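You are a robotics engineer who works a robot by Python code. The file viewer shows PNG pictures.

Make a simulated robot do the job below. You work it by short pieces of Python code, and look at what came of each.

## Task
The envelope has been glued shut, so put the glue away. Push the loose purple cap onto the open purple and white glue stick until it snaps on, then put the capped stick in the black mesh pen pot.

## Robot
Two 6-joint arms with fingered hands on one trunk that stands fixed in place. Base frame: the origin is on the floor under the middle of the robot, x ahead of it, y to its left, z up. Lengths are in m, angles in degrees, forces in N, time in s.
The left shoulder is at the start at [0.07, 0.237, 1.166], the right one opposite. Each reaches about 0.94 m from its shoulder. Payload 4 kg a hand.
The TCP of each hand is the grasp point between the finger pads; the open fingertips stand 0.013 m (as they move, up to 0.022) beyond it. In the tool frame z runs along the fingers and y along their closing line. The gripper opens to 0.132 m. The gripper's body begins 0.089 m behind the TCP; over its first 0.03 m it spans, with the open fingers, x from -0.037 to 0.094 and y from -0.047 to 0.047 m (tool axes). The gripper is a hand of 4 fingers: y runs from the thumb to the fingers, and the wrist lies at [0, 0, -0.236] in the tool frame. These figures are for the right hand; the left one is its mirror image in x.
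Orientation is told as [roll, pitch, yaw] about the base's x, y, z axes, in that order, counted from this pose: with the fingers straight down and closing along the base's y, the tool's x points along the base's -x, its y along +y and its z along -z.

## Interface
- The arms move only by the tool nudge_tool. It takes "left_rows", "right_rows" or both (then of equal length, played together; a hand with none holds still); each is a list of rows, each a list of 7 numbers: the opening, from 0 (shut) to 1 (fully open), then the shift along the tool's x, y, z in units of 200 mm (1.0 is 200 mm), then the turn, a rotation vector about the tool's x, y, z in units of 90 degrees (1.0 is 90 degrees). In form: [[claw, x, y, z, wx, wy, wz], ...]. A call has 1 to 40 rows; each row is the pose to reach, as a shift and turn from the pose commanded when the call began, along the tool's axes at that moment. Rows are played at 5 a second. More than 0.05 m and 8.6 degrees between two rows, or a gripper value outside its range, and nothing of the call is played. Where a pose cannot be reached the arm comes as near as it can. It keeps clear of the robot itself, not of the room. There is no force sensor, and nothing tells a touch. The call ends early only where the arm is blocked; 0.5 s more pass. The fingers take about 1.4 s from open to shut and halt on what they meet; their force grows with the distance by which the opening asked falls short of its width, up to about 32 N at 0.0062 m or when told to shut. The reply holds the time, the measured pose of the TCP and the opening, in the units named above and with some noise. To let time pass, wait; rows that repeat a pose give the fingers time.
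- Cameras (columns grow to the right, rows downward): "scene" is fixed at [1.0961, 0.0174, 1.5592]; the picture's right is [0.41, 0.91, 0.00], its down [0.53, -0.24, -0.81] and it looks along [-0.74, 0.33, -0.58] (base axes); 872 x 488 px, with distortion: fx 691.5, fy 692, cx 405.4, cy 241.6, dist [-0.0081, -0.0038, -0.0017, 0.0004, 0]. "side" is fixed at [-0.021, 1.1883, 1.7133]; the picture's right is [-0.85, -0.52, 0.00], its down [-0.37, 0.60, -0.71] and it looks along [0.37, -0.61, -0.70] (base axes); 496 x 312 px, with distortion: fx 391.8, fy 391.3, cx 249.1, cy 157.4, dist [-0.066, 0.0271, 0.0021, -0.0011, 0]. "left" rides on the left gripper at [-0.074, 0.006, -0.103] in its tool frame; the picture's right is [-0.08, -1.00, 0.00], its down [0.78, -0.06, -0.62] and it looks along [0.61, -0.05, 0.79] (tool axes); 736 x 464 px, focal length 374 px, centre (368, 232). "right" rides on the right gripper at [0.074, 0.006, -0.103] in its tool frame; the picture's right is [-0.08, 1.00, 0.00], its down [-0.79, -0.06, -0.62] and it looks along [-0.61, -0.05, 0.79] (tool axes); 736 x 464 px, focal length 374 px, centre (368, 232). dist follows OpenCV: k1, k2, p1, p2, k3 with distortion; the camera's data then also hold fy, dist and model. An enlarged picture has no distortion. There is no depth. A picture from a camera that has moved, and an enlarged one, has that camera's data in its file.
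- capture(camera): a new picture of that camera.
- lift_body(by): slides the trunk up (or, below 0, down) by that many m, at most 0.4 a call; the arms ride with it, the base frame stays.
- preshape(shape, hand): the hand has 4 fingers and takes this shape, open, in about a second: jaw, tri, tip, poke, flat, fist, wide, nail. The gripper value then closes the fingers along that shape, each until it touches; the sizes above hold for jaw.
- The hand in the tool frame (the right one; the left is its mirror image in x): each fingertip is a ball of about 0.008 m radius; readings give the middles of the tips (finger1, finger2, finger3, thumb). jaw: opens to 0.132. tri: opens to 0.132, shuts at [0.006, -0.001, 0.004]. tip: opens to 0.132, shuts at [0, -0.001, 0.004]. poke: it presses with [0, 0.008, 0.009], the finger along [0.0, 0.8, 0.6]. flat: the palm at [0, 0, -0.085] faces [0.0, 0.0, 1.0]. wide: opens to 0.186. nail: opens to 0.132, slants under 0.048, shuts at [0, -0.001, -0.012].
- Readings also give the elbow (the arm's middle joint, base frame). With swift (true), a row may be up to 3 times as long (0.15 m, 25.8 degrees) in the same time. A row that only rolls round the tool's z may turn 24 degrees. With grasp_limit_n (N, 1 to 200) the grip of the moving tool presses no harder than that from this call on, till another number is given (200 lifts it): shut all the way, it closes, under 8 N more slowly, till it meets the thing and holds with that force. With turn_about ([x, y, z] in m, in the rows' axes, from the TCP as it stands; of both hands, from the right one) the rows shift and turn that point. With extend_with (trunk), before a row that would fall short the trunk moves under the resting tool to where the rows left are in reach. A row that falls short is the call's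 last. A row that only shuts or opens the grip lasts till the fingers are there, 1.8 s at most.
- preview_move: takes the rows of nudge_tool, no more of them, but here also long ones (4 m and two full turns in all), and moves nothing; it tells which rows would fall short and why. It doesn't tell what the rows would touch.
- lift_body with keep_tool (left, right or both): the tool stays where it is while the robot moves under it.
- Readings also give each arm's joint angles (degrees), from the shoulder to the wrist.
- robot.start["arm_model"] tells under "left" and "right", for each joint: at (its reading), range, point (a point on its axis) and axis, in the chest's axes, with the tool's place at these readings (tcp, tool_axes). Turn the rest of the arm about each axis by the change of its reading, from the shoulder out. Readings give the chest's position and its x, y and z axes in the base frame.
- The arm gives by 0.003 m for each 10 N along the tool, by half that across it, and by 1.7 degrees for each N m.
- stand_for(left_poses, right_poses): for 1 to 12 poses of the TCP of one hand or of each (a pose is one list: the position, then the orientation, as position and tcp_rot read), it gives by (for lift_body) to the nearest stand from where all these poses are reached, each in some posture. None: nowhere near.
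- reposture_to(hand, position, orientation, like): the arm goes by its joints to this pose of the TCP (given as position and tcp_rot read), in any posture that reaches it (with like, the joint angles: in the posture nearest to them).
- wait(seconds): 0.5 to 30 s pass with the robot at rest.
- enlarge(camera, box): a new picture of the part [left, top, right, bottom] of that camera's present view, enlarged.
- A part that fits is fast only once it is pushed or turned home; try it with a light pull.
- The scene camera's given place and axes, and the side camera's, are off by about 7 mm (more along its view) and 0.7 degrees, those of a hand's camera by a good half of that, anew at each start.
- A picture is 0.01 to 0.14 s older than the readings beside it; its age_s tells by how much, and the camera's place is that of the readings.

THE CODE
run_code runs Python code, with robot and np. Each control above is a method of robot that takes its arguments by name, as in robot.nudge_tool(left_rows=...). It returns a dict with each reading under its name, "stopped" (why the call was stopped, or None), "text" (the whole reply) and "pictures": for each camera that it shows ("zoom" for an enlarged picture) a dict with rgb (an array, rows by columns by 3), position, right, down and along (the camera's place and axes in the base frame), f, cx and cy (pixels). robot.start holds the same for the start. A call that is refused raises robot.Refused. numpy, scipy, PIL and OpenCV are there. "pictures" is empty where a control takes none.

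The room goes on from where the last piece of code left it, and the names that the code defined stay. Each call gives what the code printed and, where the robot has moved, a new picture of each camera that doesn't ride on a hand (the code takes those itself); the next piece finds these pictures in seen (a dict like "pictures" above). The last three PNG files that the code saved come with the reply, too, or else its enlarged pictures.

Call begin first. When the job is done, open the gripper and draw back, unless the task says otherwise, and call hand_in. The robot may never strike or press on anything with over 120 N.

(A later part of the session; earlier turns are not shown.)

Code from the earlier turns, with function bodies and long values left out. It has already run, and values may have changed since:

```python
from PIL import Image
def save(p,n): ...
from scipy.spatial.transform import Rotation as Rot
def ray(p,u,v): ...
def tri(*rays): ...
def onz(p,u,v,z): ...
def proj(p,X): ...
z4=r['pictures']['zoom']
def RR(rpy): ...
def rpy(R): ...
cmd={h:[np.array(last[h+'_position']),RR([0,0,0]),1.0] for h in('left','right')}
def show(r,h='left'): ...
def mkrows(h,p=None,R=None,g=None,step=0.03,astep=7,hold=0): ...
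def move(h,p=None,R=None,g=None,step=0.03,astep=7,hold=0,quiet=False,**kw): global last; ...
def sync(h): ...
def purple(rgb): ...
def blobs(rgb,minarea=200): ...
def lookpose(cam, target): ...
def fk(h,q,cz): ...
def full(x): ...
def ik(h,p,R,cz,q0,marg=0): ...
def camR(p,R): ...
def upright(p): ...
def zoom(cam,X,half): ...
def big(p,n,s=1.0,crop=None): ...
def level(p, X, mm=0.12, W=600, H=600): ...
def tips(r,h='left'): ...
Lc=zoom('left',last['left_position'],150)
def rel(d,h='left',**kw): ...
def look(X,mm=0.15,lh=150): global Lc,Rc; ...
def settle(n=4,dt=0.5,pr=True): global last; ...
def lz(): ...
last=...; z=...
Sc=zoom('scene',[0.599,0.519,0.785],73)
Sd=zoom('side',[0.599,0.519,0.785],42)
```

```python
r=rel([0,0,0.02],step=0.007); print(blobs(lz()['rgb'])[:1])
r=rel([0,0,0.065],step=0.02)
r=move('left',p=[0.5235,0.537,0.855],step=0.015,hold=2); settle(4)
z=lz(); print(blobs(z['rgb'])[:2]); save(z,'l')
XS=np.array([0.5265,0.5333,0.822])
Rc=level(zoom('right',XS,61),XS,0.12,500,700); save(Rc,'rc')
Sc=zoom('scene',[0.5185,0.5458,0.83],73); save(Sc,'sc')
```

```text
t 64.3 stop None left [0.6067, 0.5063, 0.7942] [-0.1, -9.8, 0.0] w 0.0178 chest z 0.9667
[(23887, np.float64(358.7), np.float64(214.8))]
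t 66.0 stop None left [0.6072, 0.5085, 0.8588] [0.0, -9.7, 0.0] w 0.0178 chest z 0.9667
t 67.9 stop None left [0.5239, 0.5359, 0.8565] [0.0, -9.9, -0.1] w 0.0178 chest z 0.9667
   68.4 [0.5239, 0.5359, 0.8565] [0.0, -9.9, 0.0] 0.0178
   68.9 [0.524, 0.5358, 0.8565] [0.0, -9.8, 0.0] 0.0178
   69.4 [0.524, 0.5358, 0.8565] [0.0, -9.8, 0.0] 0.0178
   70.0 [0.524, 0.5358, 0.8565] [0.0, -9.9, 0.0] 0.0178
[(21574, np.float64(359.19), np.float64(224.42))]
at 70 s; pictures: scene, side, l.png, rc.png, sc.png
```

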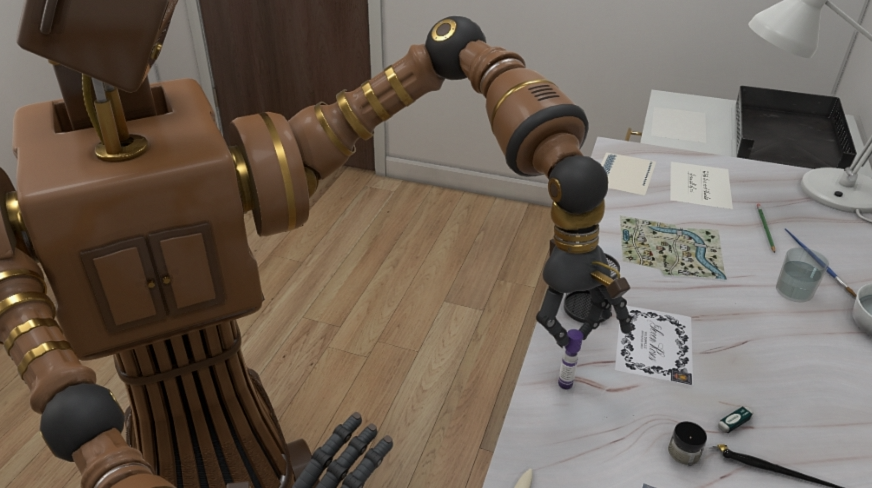

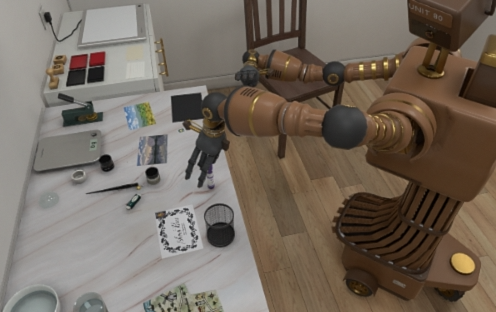

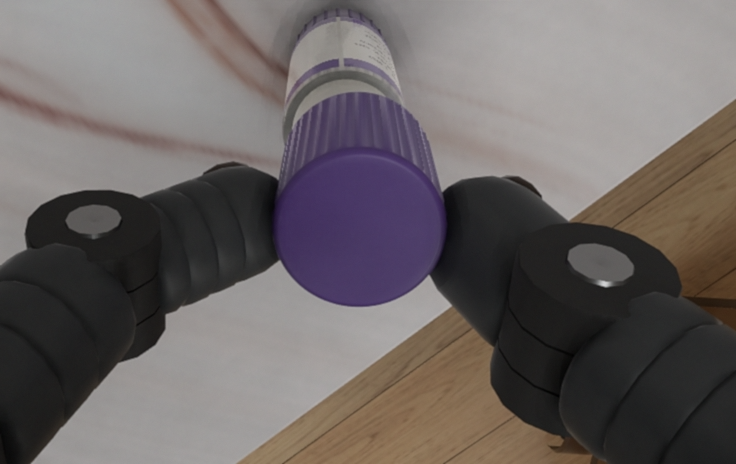

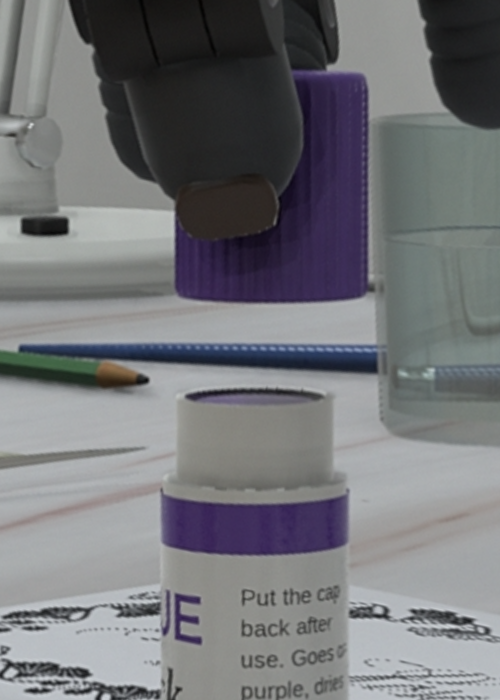

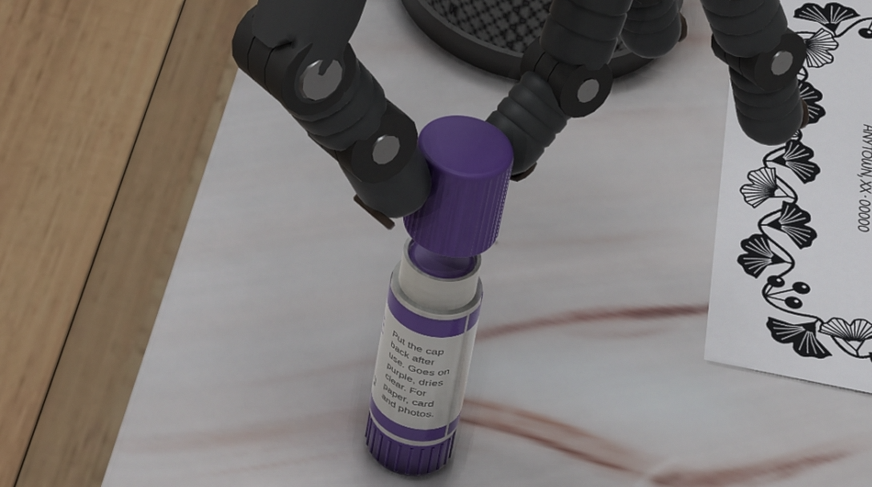

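```python
r=rel([-0.0021,0.0015,-0.007],step=0.003,hold=2); settle(4)
def look2():
    global Lc,Rc,Sc
    Lc=robot.enlarge(camera='left',box=[270,70,490,230])['pictures']['zoom']
    X=np.array([0.5275,0.5333,0.822])
    Lc=level(Lc,X,0.1,500,600)
    Rc=level(zoom('right',XS,61),XS,0.1,500,600)
    Sc=level(zoom('scene',[0.5185,0.5458,0.83],73),[0.5185,0.5458,0.83],0.1,500,600)
    Image.fromarray(np.hstack([Lc['rgb'],Rc['rgb'],Sc['rgb']])).save('tri.png')
look2()
```

```text
t 71.2 stop None left [0.5231, 0.5374, 0.8502] [0.0, -9.9, 0.0] w 0.0178 chest z 0.9667
   71.7 [0.5232, 0.5374, 0.8502] [0.0, -9.8, 0.0] 0.0178
   72.2 [0.5232, 0.5374, 0.8502] [0.0, -9.8, 0.0] 0.0178
   72.7 [0.5232, 0.5374, 0.8502] [0.0, -9.8, 0.0] 0.0178
   73.2 [0.5232, 0.5374, 0.8502] [0.0, -9.8, 0.0] 0.0178
at 73 s; pictures: scene, side, tri.png
```

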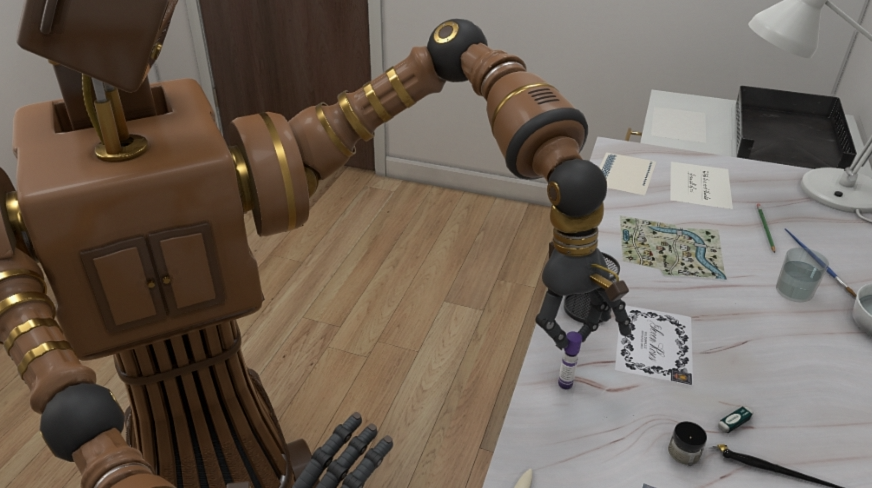

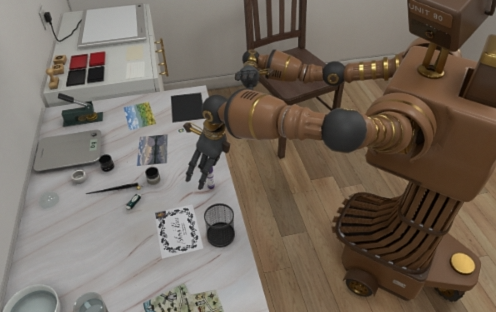

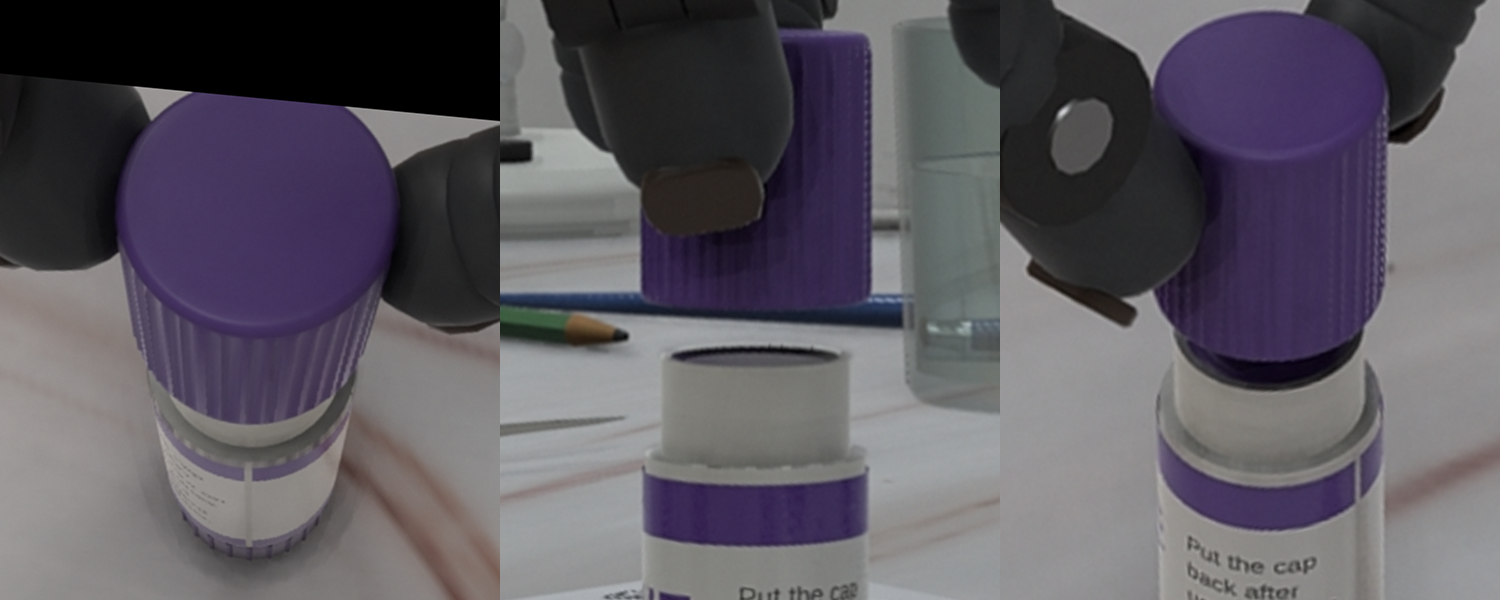

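```python
r=rel([0,0,-0.003],step=0.001,hold=1); settle(1)
r=rel([0,0,-0.006],step=0.001,hold=2); settle(2)
look2()
```

```text
t 74.1 stop None left [0.5234, 0.5382, 0.8464] [0.0, -9.8, 0.0] w 0.0178 chest z 0.9667
   74.6 [0.5234, 0.5382, 0.8464] [0.0, -9.8, 0.0] 0.0178
t 76.3 stop None left [0.5223, 0.5353, 0.8382] [-0.1, -9.8, 0.0] w 0.0177 chest z 0.9667
   76.8 [0.5223, 0.5354, 0.8383] [-0.1, -9.9, 0.0] 0.0177
   77.3 [0.5224, 0.5354, 0.8384] [0.0, -9.8, 0.0] 0.0177
at 77 s; pictures: scene, side, tri.png
```

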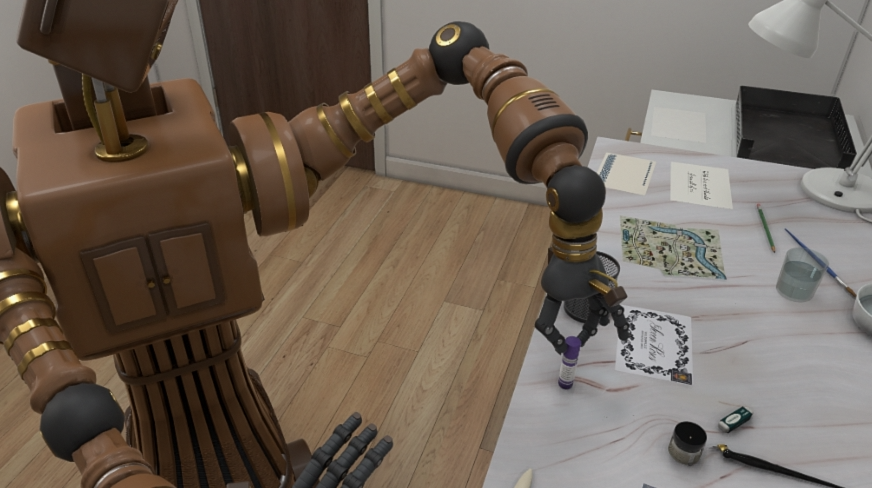

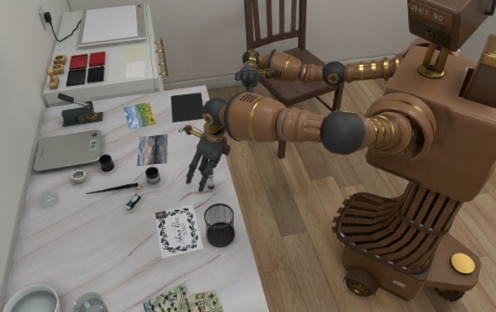

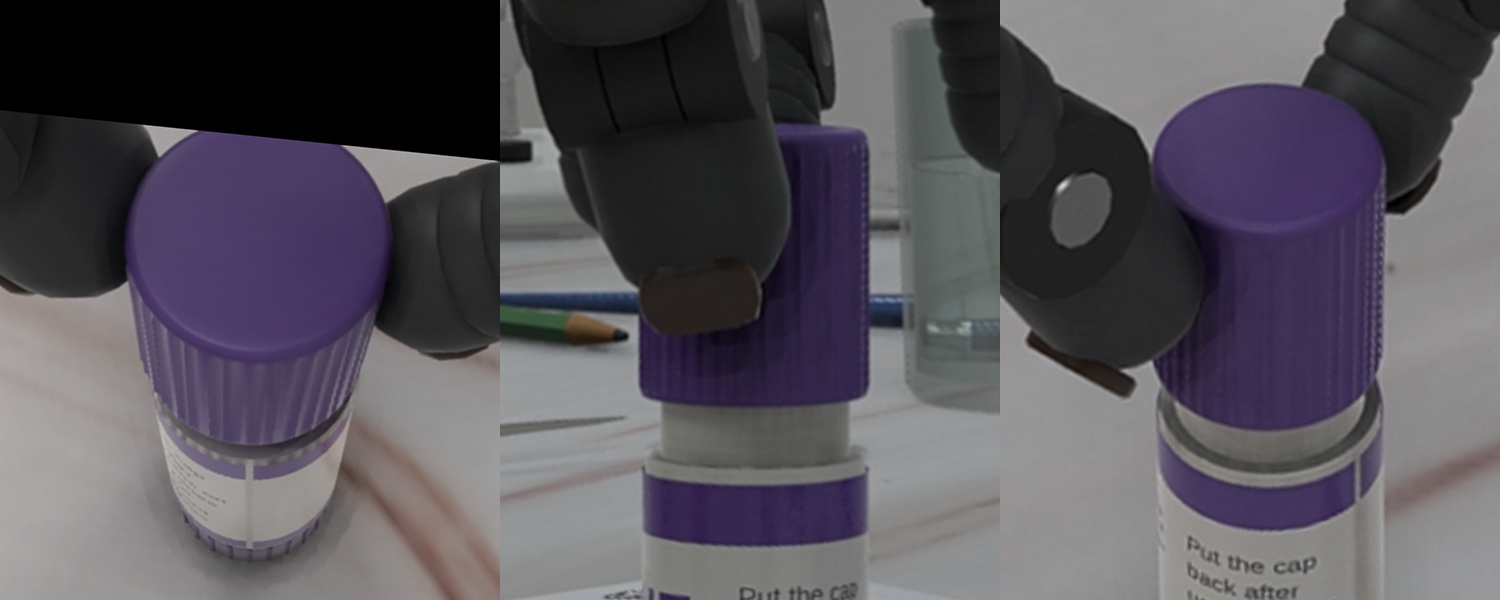

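```python
r=rel([0,0,-0.006],step=0.001,hold=2); settle(2)
print(cmd['left'][0],last['left_fingertips'])
look2()
```

```text
t 79.0 stop None left [0.5241, 0.5366, 0.8327] [0.0, -9.9, 0.0] w 0.0178 chest z 0.9667
   79.5 [0.524, 0.5367, 0.8327] [0.0, -9.9, 0.0] 0.0178
   80.0 [0.524, 0.5367, 0.8327] [0.0, -9.9, 0.0] 0.0178
[0.5214 0.5385 0.833 ] [[-0.0232, 0.0786, 0.0037], [0.0001, 0.0178, 0.0051], [0.0225, 0.0785, 0.0045], [-0.0006, -0.0174, 0.0039]]
at 80 s; pictures: scene, side, tri.png
```

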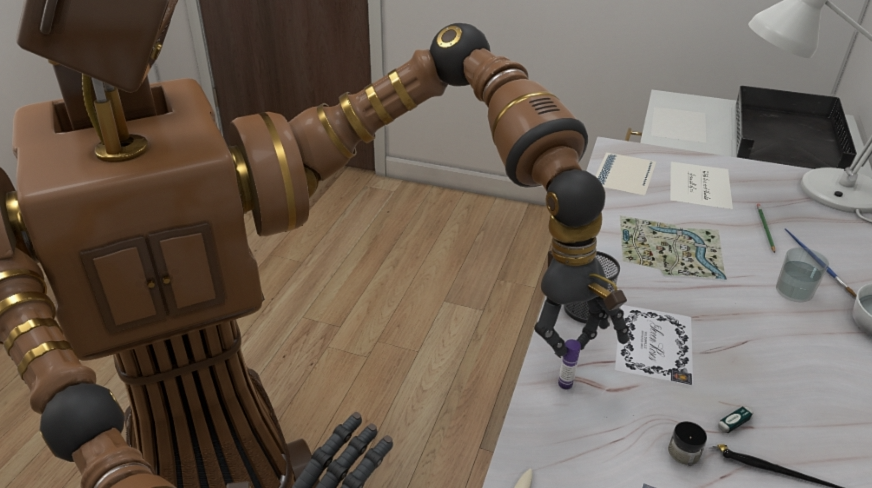

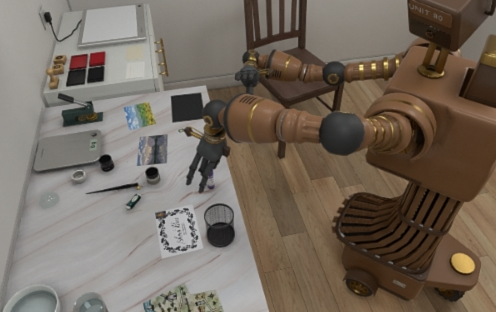

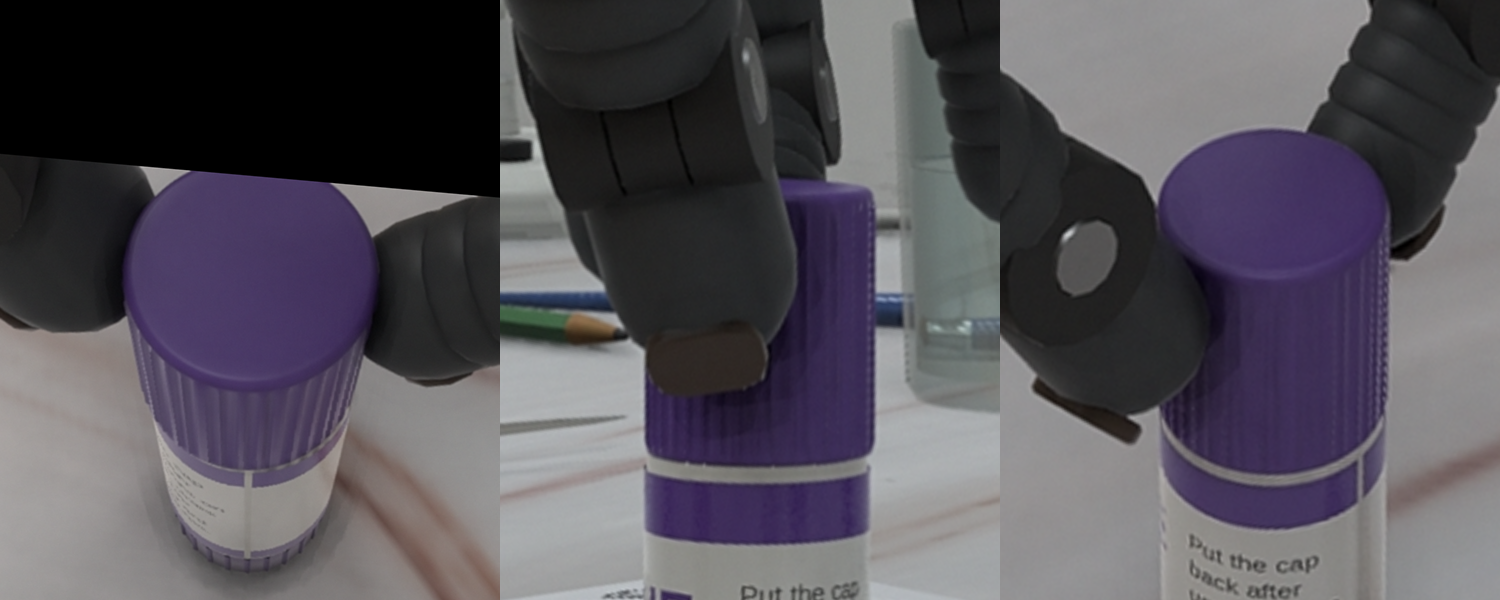

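```python
r=move('left',g=0.0,hold=2,grasp_limit_n=26); settle(1)
r=rel([-0.0003,0,-0.004],step=0.001,hold=2); settle(2)
print(cmd['left'][0],last['left_fingertips'])
look2()
```

```text
t 80.7 stop None left [0.524, 0.5367, 0.8326] [0.0, -9.9, 0.0] w 0.0175 chest z 0.9667
   81.2 [0.524, 0.5367, 0.8326] [0.0, -9.9, 0.0] 0.0179
!! 0.005544366510251711 time: 82.7
left_position: [0.522, 0.5368, 0.8342]
left_tcp_rot: [0.1, -10.0, -0.1]
left_grip_width: 0.0182
left_shape: tip
left_fingertips: [[-0.0232, 0.0786, 0.0037], [-0.0002, 0.0162, 0.0037], [0.0225, 0.0785, 0.0045], [0.0003, -0.017, 0.0024]]
left_joint angles: [-14.4, 123.2, 0.0, 95.1, -59.0, 62.8, -85.2]
left_elbow: [0.1461, 0.5359, 1.1502]
right_position: [0.6164, 0.1676, 0.8581]
right_tcp_rot: [88.1, 8.4, 27.6]
right_grip_width: 0.1319
right_shape: jaw
right_fingertips: [[0.0235, 0.0745, 0.0056], [-0.0001, 0.0745, 0.0049], [-0.0228, 0.0738, 0.0047], [0.0001, -0.0752, 0.0047]]
right_joint angles: [66.1, -17.0, 0.0, 29.6, 82.8, -103.2, -75.2]
right_elbow: [0.3961, -0.1334, 0.8579]
left joints allow a turn about the tool's z of: [80.0, -250.0]
trunk travel left (down, up): [-0.448, 0.492]
chest position: [-0.0001, 0.0, 0.9667]
chest axes: [[1.0, 0.0, 0.0001], [0.0, 1.0, 0.0003], [-0.0001, -0.0003, 1.0]]
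t 82.7 stop None left [0.522, 0.5368, 0.8342] [0.1, -10.0, -0.1] w 0.0182 chest z 0.9667
   83.2 [0.522, 0.5369, 0.8342] [0.1, -10.0, -0.1] 0.0183
   83.7 [0.522, 0.5368, 0.8342] [0.1, -10.0, -0.1] 0.0183
[0.5211 0.5385 0.829 ] [[-0.0232, 0.0786, 0.0037], [-0.0002, 0.0162, 0.0037], [0.0225, 0.0785, 0.0045], [0.0003, -0.017, 0.0024]]
at 84 s; pictures: scene, side, tri.png
```

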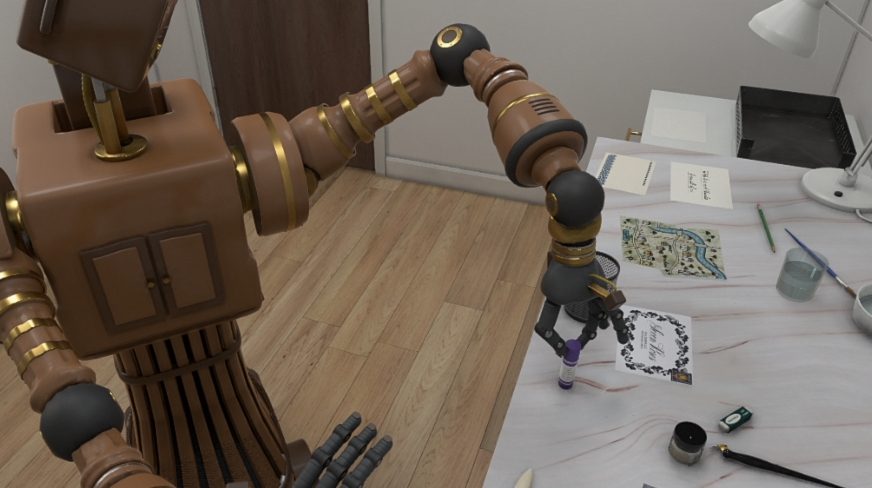

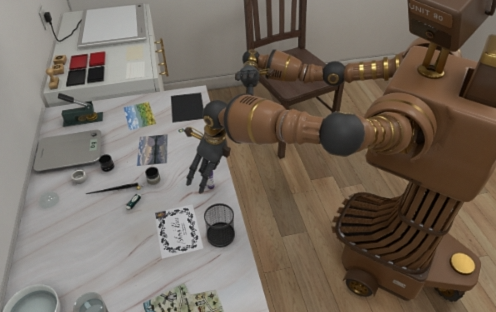

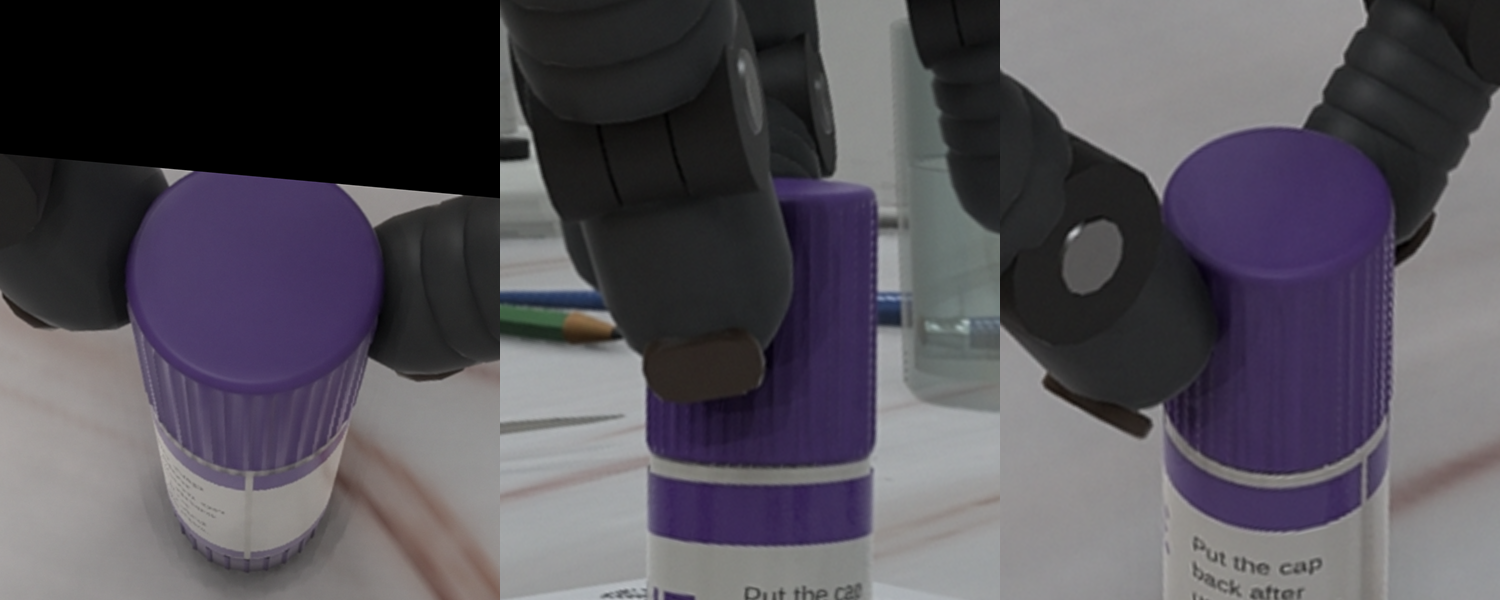

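```python
r=rel([0,0,0.004],step=0.001,hold=1)
r=move('left',g=0.0,hold=1,grasp_limit_n=18)
r=rel([0,0,0.006],step=0.0015,hold=2); settle(2)
look2()
Rd=level(zoom('right',[0.5265,0.5333,0.795],61),[0.5265,0.5333,0.795],0.17,400,700); save(Rd,'rd')
```

```text
t 85.1 stop None left [0.5214, 0.5365, 0.8333] [0.0, -9.8, 0.0] w 0.0172 chest z 0.9667
t 85.7 stop None left [0.5214, 0.5365, 0.8334] [0.0, -9.9, 0.0] w 0.0172 chest z 0.9667
t 87.0 stop None left [0.5232, 0.5364, 0.8381] [0.0, -9.8, 0.0] w 0.0172 chest z 0.9667
   87.5 [0.5232, 0.5363, 0.8382] [0.0, -9.8, 0.0] 0.0172
   88.0 [0.5232, 0.5364, 0.8381] [0.0, -9.8, 0.0] 0.0172
at 88 s; pictures: scene, side, tri.png, rd.png
```

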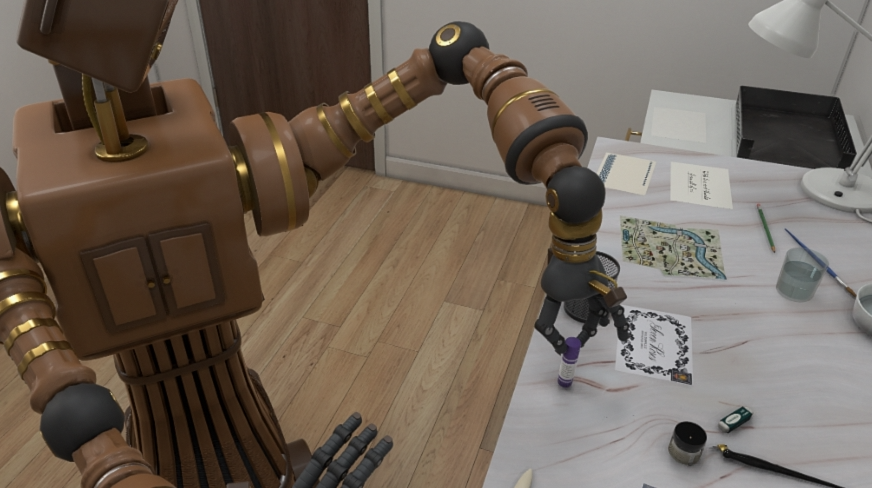

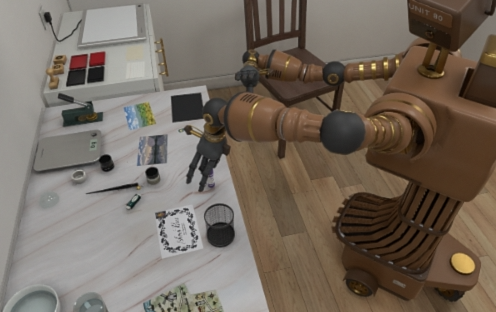

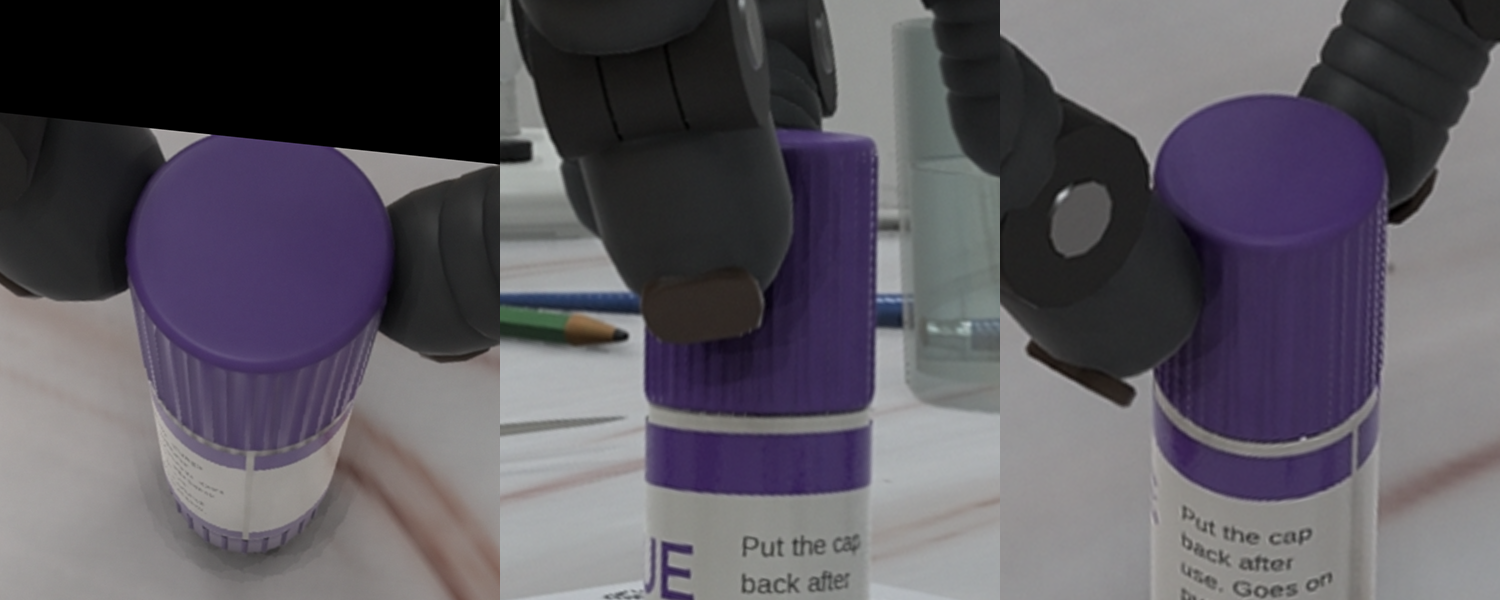

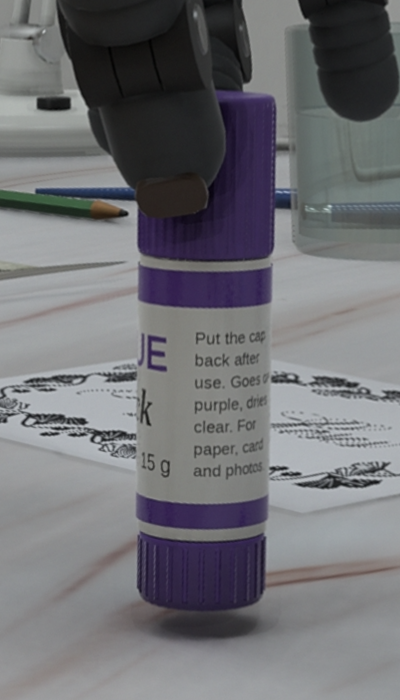

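```python
r=rel([0,0,0.02],step=0.005)
r=move('left',p=[0.51,0.55,0.97],step=0.015,hold=2); settle(2)
PC=np.array([0.3935,0.6725,0.80])
Rp=level(zoom('right',PC,75),PC,0.22,600,600); save(Rp,'rp')
Lp=robot.capture(camera='left')['pictures']['left']; save(Lp,'l')
Sh=level(zoom('scene',np.array(last['left_position'])+[-0.008,0.012,0.0],110),np.array(last['left_position'])+[-0.008,0.012,0.0],0.25,700,700); save(Sh,'sh')
Rz=lambda a: Rot.from_euler('z',a,degrees=True).as_matrix()
for cz in(0.966,0.9,0.84,0.78):
  for yaw in(-60,-30,0,30,60,90,120,150):
    out=[]
    for p in([0.51,0.55,0.96],[0.3935,0.6725,0.96],[0.3935,0.6725,0.84]):
        q,e=ik('left',np.array(p),Rz(yaw)@RR([0,-10,0]),cz,[0,110,0,80,-70,90,-95+yaw]); out.append((q.round().astype(int).tolist(),round(float(e),1)))
    if max(o[1] for o in out)<1: print(cz,yaw,[o[0] for o in out])
```

```text
t 89.3 stop None left [0.523, 0.5364, 0.8592] [0.0, -9.8, -0.1] w 0.0172 chest z 0.9667
t 91.4 stop None left [0.5114, 0.5486, 0.9698] [-0.1, -9.9, 0.0] w 0.0172 chest z 0.9667
   91.9 [0.5115, 0.5484, 0.9698] [0.0, -9.8, 0.0] 0.0172
   92.4 [0.5114, 0.5483, 0.9698] [0.0, -9.8, 0.0] 0.0172
0.966 150 [[-23, 144, 0, 72, -40, 89, 50], [-2, 120, 0, 75, -68, 103, 46], [6, 99, 0, 85, -87, 105, 54]]
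0.9 120 [[-19, 147, 0, 69, -40, 92, 19], [0, 126, 0, 72, -65, 103, 13], [10, 105, 0, 86, -85, 106, 24]]
0.84 -30 [[-13, 142, 0, 62, -30, 93, -136], [2, 127, 0, 57, -50, 105, -145], [23, 102, 0, 77, -76, 108, -132]]
0.84 0 [[-10, 143, 0, 67, -35, 89, -104], [7, 126, 0, 64, -56, 102, -112], [35, 94, 0, 82, -90, 115, -99]]
0.84 30 [[-10, 145, 0, 69, -38, 88, -72], [8, 127, 0, 68, -60, 101, -80], [34, 94, 0, 85, -93, 115, -68]]
0.78 -30 [[-18, 147, 0, 47, -25, 103, -141], [-8, 135, 0, 40, -42, 112, -153], [11, 117, 0, 68, -60, 103, -138]]
at 92 s; pictures: scene, side, rp.png, l.png, sh.png
```

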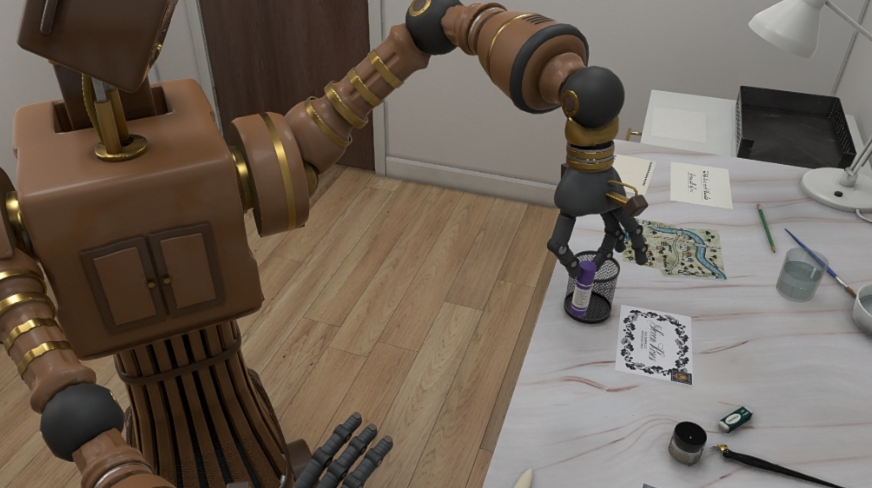

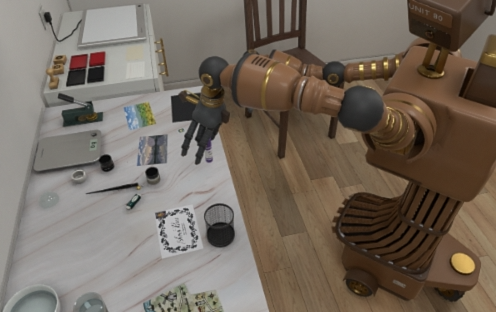

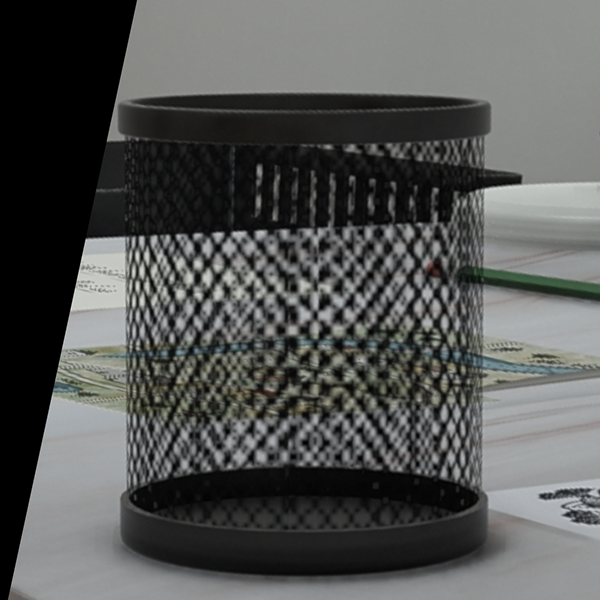

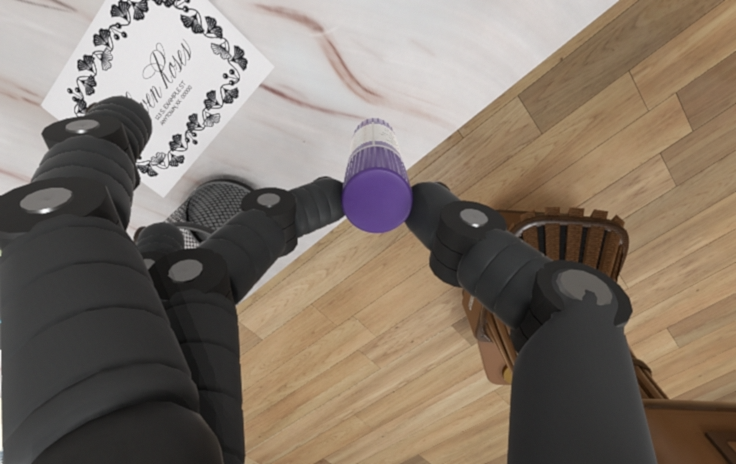

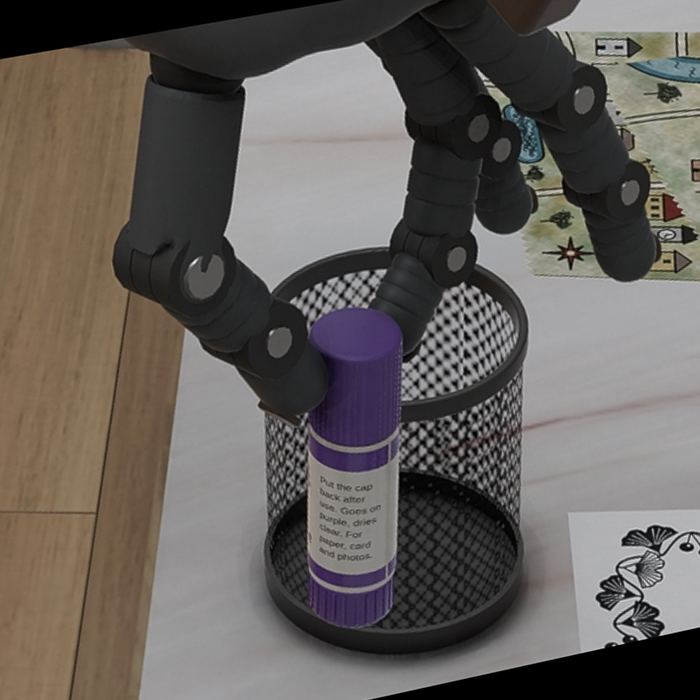

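```python
Rt=RR(last['left_tcp_rot']); pt=np.array(last['left_position'])
def tool_on_x(p,u,v,x):
    o,d=ray(p,u+0,v); o=Rt.T@(o-pt); d=Rt.T@d; return o+d*(x-o[0])/d[0]
du,dv=-7,9   # camera mount offset seen on the fingertips
for n,uv,x in(('f dip',(267,199),-0.0095),('f pip',(184,269),-0.0105),('t dip',(474,216),-0.011),('t pip',(585,286),-0.012),('f dip out',(297,245),0.0095),('t dip out',(450,284),0.011)):
    print(n,tool_on_x(Lp,uv[0]+du,uv[1]+dv,x))
print('pot top',tri(ray(Rp,304.5,103),ray(z4,436,146)), 'pot bottom ring L',onz(Lp,222,206,0.757))
for cz in(0.966,0.92,0.88):
  for o in([0,0,0],[0,0,-30],[0,-10,-30],[0,-10,-45],[0,-10,-60],[0,-5,0]):
    out=[]
    for p in([0.51,0.55,0.97],[0.3935,0.6725,0.97],[0.3935,0.6725,0.845]):
        q,e=ik('left',np.array(p),RR(o),cz,[0,110,0,80,-70,90,-95+o[2]]); out.append((q.round().astype(int).tolist(),round(float(e),1)))
    print(cz,o,out)
```

```text
f dip [-0.0095  0.0323 -0.0136]
f pip [-0.0105  0.0437 -0.0438]
t dip [-0.011  -0.0273 -0.0178]
t pip [-0.012  -0.0476 -0.044 ]
f dip out [ 0.0095  0.025  -0.0115]
t dip out [ 0.011  -0.0238 -0.0239]
pot top (array([0.384 , 0.6919, 0.845 ]), [0.0048, 0.0048]) pot bottom ring L [0.4097 0.6767 0.757 ]
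0.966 [0, 0, 0] [([-16, 139, 0, 76, -40, 85, -100], 0.0), ([8, 114, 0, 75, -69, 104, -104], 0.0), ([19, 90, 0, 81, -93, 112, -99], 12.9)]
0.966 [0, 0, -30] [([-16, 139, 0, 76, -40, 85, -130], 0.0), ([8, 114, 0, 75, -69, 104, -134], 0.0), ([19, 90, 0, 81, -93, 112, -129], 12.9)]
0.966 [0, -10, -30] [([-9, 132, 0, 80, -41, 80, -128], 0.0), ([22, 104, 0, 76, -75, 107, -132], 0.0), ([20, 90, 0, 76, -87, 109, -133], 29.3)]
0.966 [0, -10, -45] [([-11, 132, 0, 77, -38, 82, -145], 0.0), ([16, 107, 0, 73, -69, 106, -149], 0.0), ([19, 90, 0, 75, -86, 110, -148], 24.1)]
0.966 [0, -10, -60] [([-14, 133, 0, 75, -36, 84, -162], 0.0), ([11, 110, 0, 70, -64, 105, -167], 0.0), ([19, 90, 0, 74, -85, 111, -164], 18.3)]
0.966 [0, -5, 0] [([-12, 136, 0, 80, -43, 80, -97], 0.0), ([17, 108, 0, 78, -75, 105, -102], 0.0), ([19, 90, 0, 80, -92, 110, -100], 24.4)]
0.92 [0, 0, 0] [([-17, 142, 0, 69, -36, 90, -103], 0.0), ([3, 122, 0, 69, -61, 104, -109], 0.0), ([24, 92, 0, 82, -92, 115, -99], 2.4)]
0.92 [0, 0, -30] [([-17, 142, 0, 69, -36, 90, -133], 0.0), ([3, 122, 0, 69, -61, 104, -139], 0.0), ([24, 92, 0, 82, -92, 115, -129], 2.4)]
0.92 [0, -10, -30] [([-10, 136, 0, 74, -37, 84, -131], 0.0), ([12, 115, 0, 70, -62, 103, -137], 0.0), ([27, 90, 0, 77, -89, 114, -132], 18.6)]
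0.92 [0, -10, -45] [([-12, 136, 0, 71, -34, 87, -148], 0.0), ([8, 117, 0, 67, -59, 104, -154], 0.0), ([27, 90, 0, 76, -87, 115, -147], 13.6)]
0.92 [0, -10, -60] [([-14, 137, 0, 68, -32, 89, -164], 0.0), ([4, 119, 0, 64, -55, 105, -171], 0.0), ([27, 90, 0, 75, -86, 115, -162], 7.9)]
0.92 [0, -5, 0] [([-12, 139, 0, 74, -39, 85, -100], 0.0), ([10, 118, 0, 72, -65, 103, -106], 0.0), ([27, 90, 0, 81, -93, 115, -99], 13.6)]
0.88 [0, 0, 0] [([-18, 145, 0, 62, -33, 95, -106], 0.0), ([-1, 127, 0, 62, -56, 106, -113], 0.0), ([13, 106, 0, 79, -77, 106, -101], 0.0)]
0.88 [0, 0, -30] [([-18, 145, 0, 62, -33, 95, -136], 0.0), ([-1, 127, 0, 62, -56, 106, -143], 0.0), ([13, 106, 0, 79, -77, 106, -131], 0.0)]
0.88 [0, -10, -30] [([-11, 140, 0, 68, -33, 89, -134], 0.0), ([6, 122, 0, 63, -55, 104, -141], 0.0), ([31, 92, 0, 78, -87, 115, -130], 6.6)]
0.88 [0, -10, -45] [([-13, 140, 0, 65, -30, 92, -150], 0.0), ([3, 123, 0, 60, -52, 105, -158], 0.0), ([30, 93, 0, 77, -85, 115, -146], 1.8)]
0.88 [0, -10, -60] [([-16, 141, 0, 61, -28, 95, -167], 0.0), ([2, 124, 0, 59, -51, 106, -172], 6.6), ([20, 100, 0, 75, -76, 109, -163], 0.0)]
0.88 [0, -5, 0] [([-13, 143, 0, 68, -35, 90, -103], 0.0), ([5, 124, 0, 65, -58, 103, -111], 0.0), ([29, 93, 0, 82, -90, 115, -99], 1.7)]
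at 92 s; pictures: none, as the robot has not moved
```

```python
for cz in(0.93,0.88,0.84):
    print(cz,ik('right',cmd['right'][0],cmd['right'][1],cz,last['right_joint angles']),ik('left',np.array([0.45,0.61,0.97]),RR([0,-10,-30]),cz,last['left_joint angles']))
rows,*_=mkrows('left',[0.45,0.61,0.97],RR([0,-10,-30]),step=0.012,astep=4)
print(robot.preview_move(left_rows=rows)['text'])
r=move('left',p=[0.45,0.61,0.97],R=RR([0,-10,-30]),step=0.012,astep=4,hold=1)
r=robot.lift_body(by=-0.127,keep_tool='both'); last=r; print(r['text'])
Lp=robot.capture(camera='left')['pictures']['left']; save(Lp,'l')
save(robot.capture(camera='right')['pictures']['right'],'r')
```

```text
0.93 (array([  67.8704,  -17.2586,    0.    ,   32.1743,   84.0952, -103.2857,
        -70.7383]), np.float64(4.940291240198329e-13)) (array([   2.2097,  123.2924,    0.    ,   75.988 ,  -51.2827,   92.3145,
       -131.1438]), np.float64(3.196618493436173e-13))
0.88 (array([  70.9722,  -17.4434,    0.    ,   34.5759,   86.0321, -103.0858,
        -65.1926]), np.float64(4.184841250436528e-13)) (array([  -1.4434,  130.0166,    0.    ,   68.1486,  -44.2982,   95.5741,
       -135.8182]), np.float64(3.2189736562315077e-13))
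0.84 (array([  74.5543,  -17.4286,    0.    ,   34.3812,   87.6686, -102.6681,
        -61.8582]), np.float64(2.789129074836768e-13)) (array([  -4.9446,  134.7498,    0.    ,   60.278 ,  -39.4194,   99.4927,
       -139.7248]), np.float64(1.2967223126721898e-12))
every row is in reach
left fingertips at the last pose, as now bent (base frame): [[0.51, 0.664, 0.97], [0.461, 0.623, 0.965], [0.471, 0.688, 0.962], [0.443, 0.593, 0.966]]
t 94.3 stop None left [0.4514, 0.6096, 0.9708] [-0.2, -10.1, -30.2] w 0.0172 chest z 0.9667
time: 97.3
left_position: [0.4516, 0.6097, 0.9705]
left_tcp_rot: [-0.2, -9.9, -30.0]
left_grip_width: 0.0172
left_shape: tip
left_fingertips: [[-0.0238, 0.0763, 0.0041], [0.0012, 0.0174, 0.005], [0.0229, 0.078, 0.0041], [-0.0003, -0.0184, 0.0036]]
left_joint angles: [-5.2, 135.0, 0.0, 60.3, -39.1, 99.5, -139.7]
left_elbow: [0.1253, 0.4911, 1.0891]
right_position: [0.6162, 0.1685, 0.8584]
right_tcp_rot: [88.4, 8.2, 27.6]
right_grip_width: 0.1319
right_shape: jaw
right_fingertips: [[0.0235, 0.0745, 0.0056], [-0.0001, 0.0745, 0.0049], [-0.0228, 0.0738, 0.0047], [0.0001, -0.0752, 0.0047]]
right_joint angles: [74.0, -17.4, 0.0, 35.6, 87.9, -102.6, -61.6]
right_elbow: [0.4059, -0.1283, 0.7755]
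trunk travel left (down, up): [-0.321, 0.619]
chest position: [-0.0006, 0.0001, 0.8417]
chest axes: [[1.0, 0.0, -0.0007], [0.0, 1.0, -0.0003], [0.0007, 0.0003, 1.0]]
at 97 s; pictures: scene, side, l.png, r.png
```

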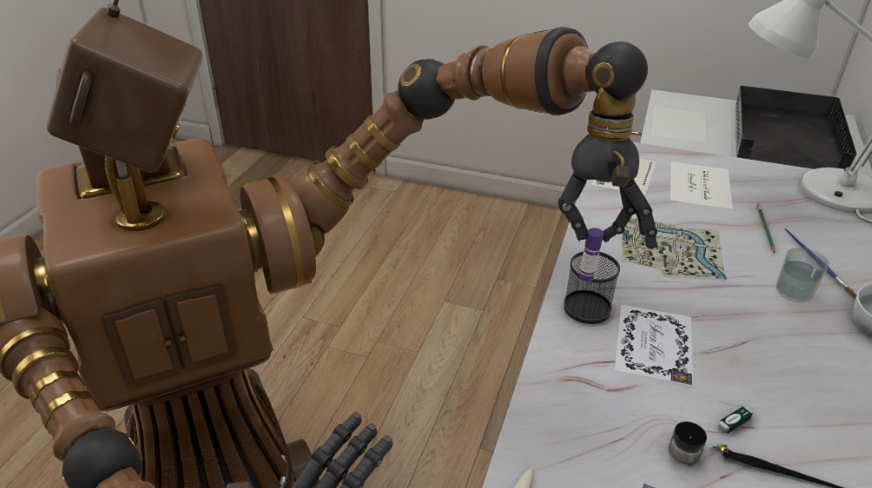

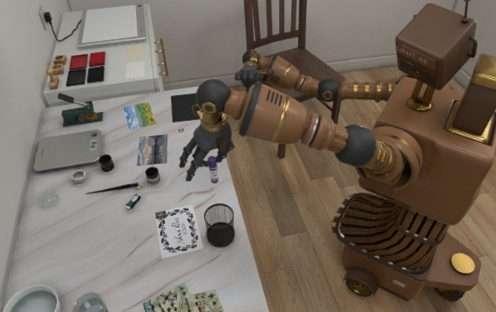

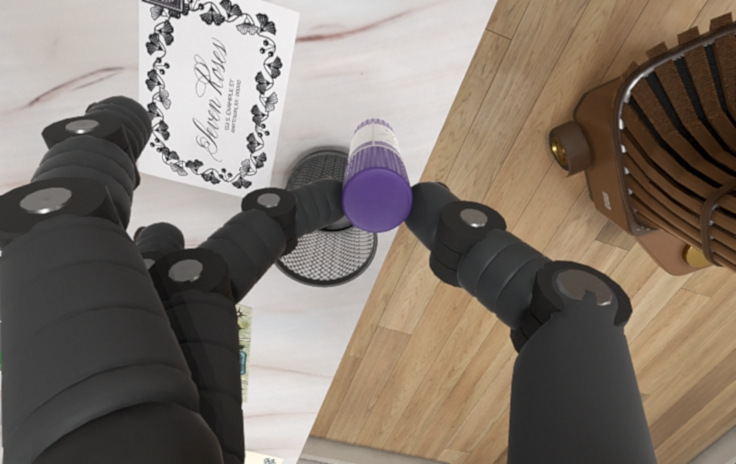

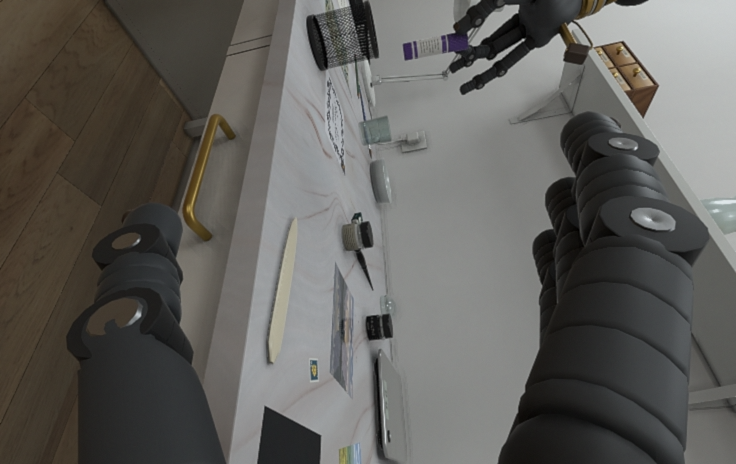

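```python
print('pot top',tri(ray(Rp,304.5,103),ray(Lp,326.5+du,241+dv)), onz(Lp,326.5+du,241+dv,0.849))
r=move('left',p=[0.394,0.672,0.955],step=0.012,hold=2); settle(2)
def look3(zc=0.86):
    global Lp,Rp,Sp,Dp
    X=np.array([0.394,0.673,zc]); Xs=X+[-0.008,0.012,0.008]
    Lp=robot.capture(camera='left')['pictures']['left']; save(Lp,'l')
    Rp=level(zoom('right',X,85),X,0.25,500,640)
    Sp=level(zoom('scene',Xs,100),Xs,0.25,500,640)
    Dp=level(zoom('side',Xs,50),Xs,0.25,500,640)
    Image.fromarray(np.hstack([Rp['rgb'],Sp['rgb'],Dp['rgb']])).save('tri.png')
look3()
```

```text
pot top (array([0.3904, 0.6762, 0.8441]), [0.0029, 0.0029]) [0.3897 0.6739 0.849 ]
t 99.5 stop None left [0.3965, 0.6718, 0.9547] [-0.2, -9.9, -30.0] w 0.0171 chest z 0.8417
   100.0 [0.3966, 0.6718, 0.9547] [-0.2, -9.9, -30.0] 0.0171
   100.5 [0.3966, 0.6717, 0.9547] [-0.2, -9.9, -30.0] 0.0171
at 101 s; pictures: scene, side, l.png, tri.png
```

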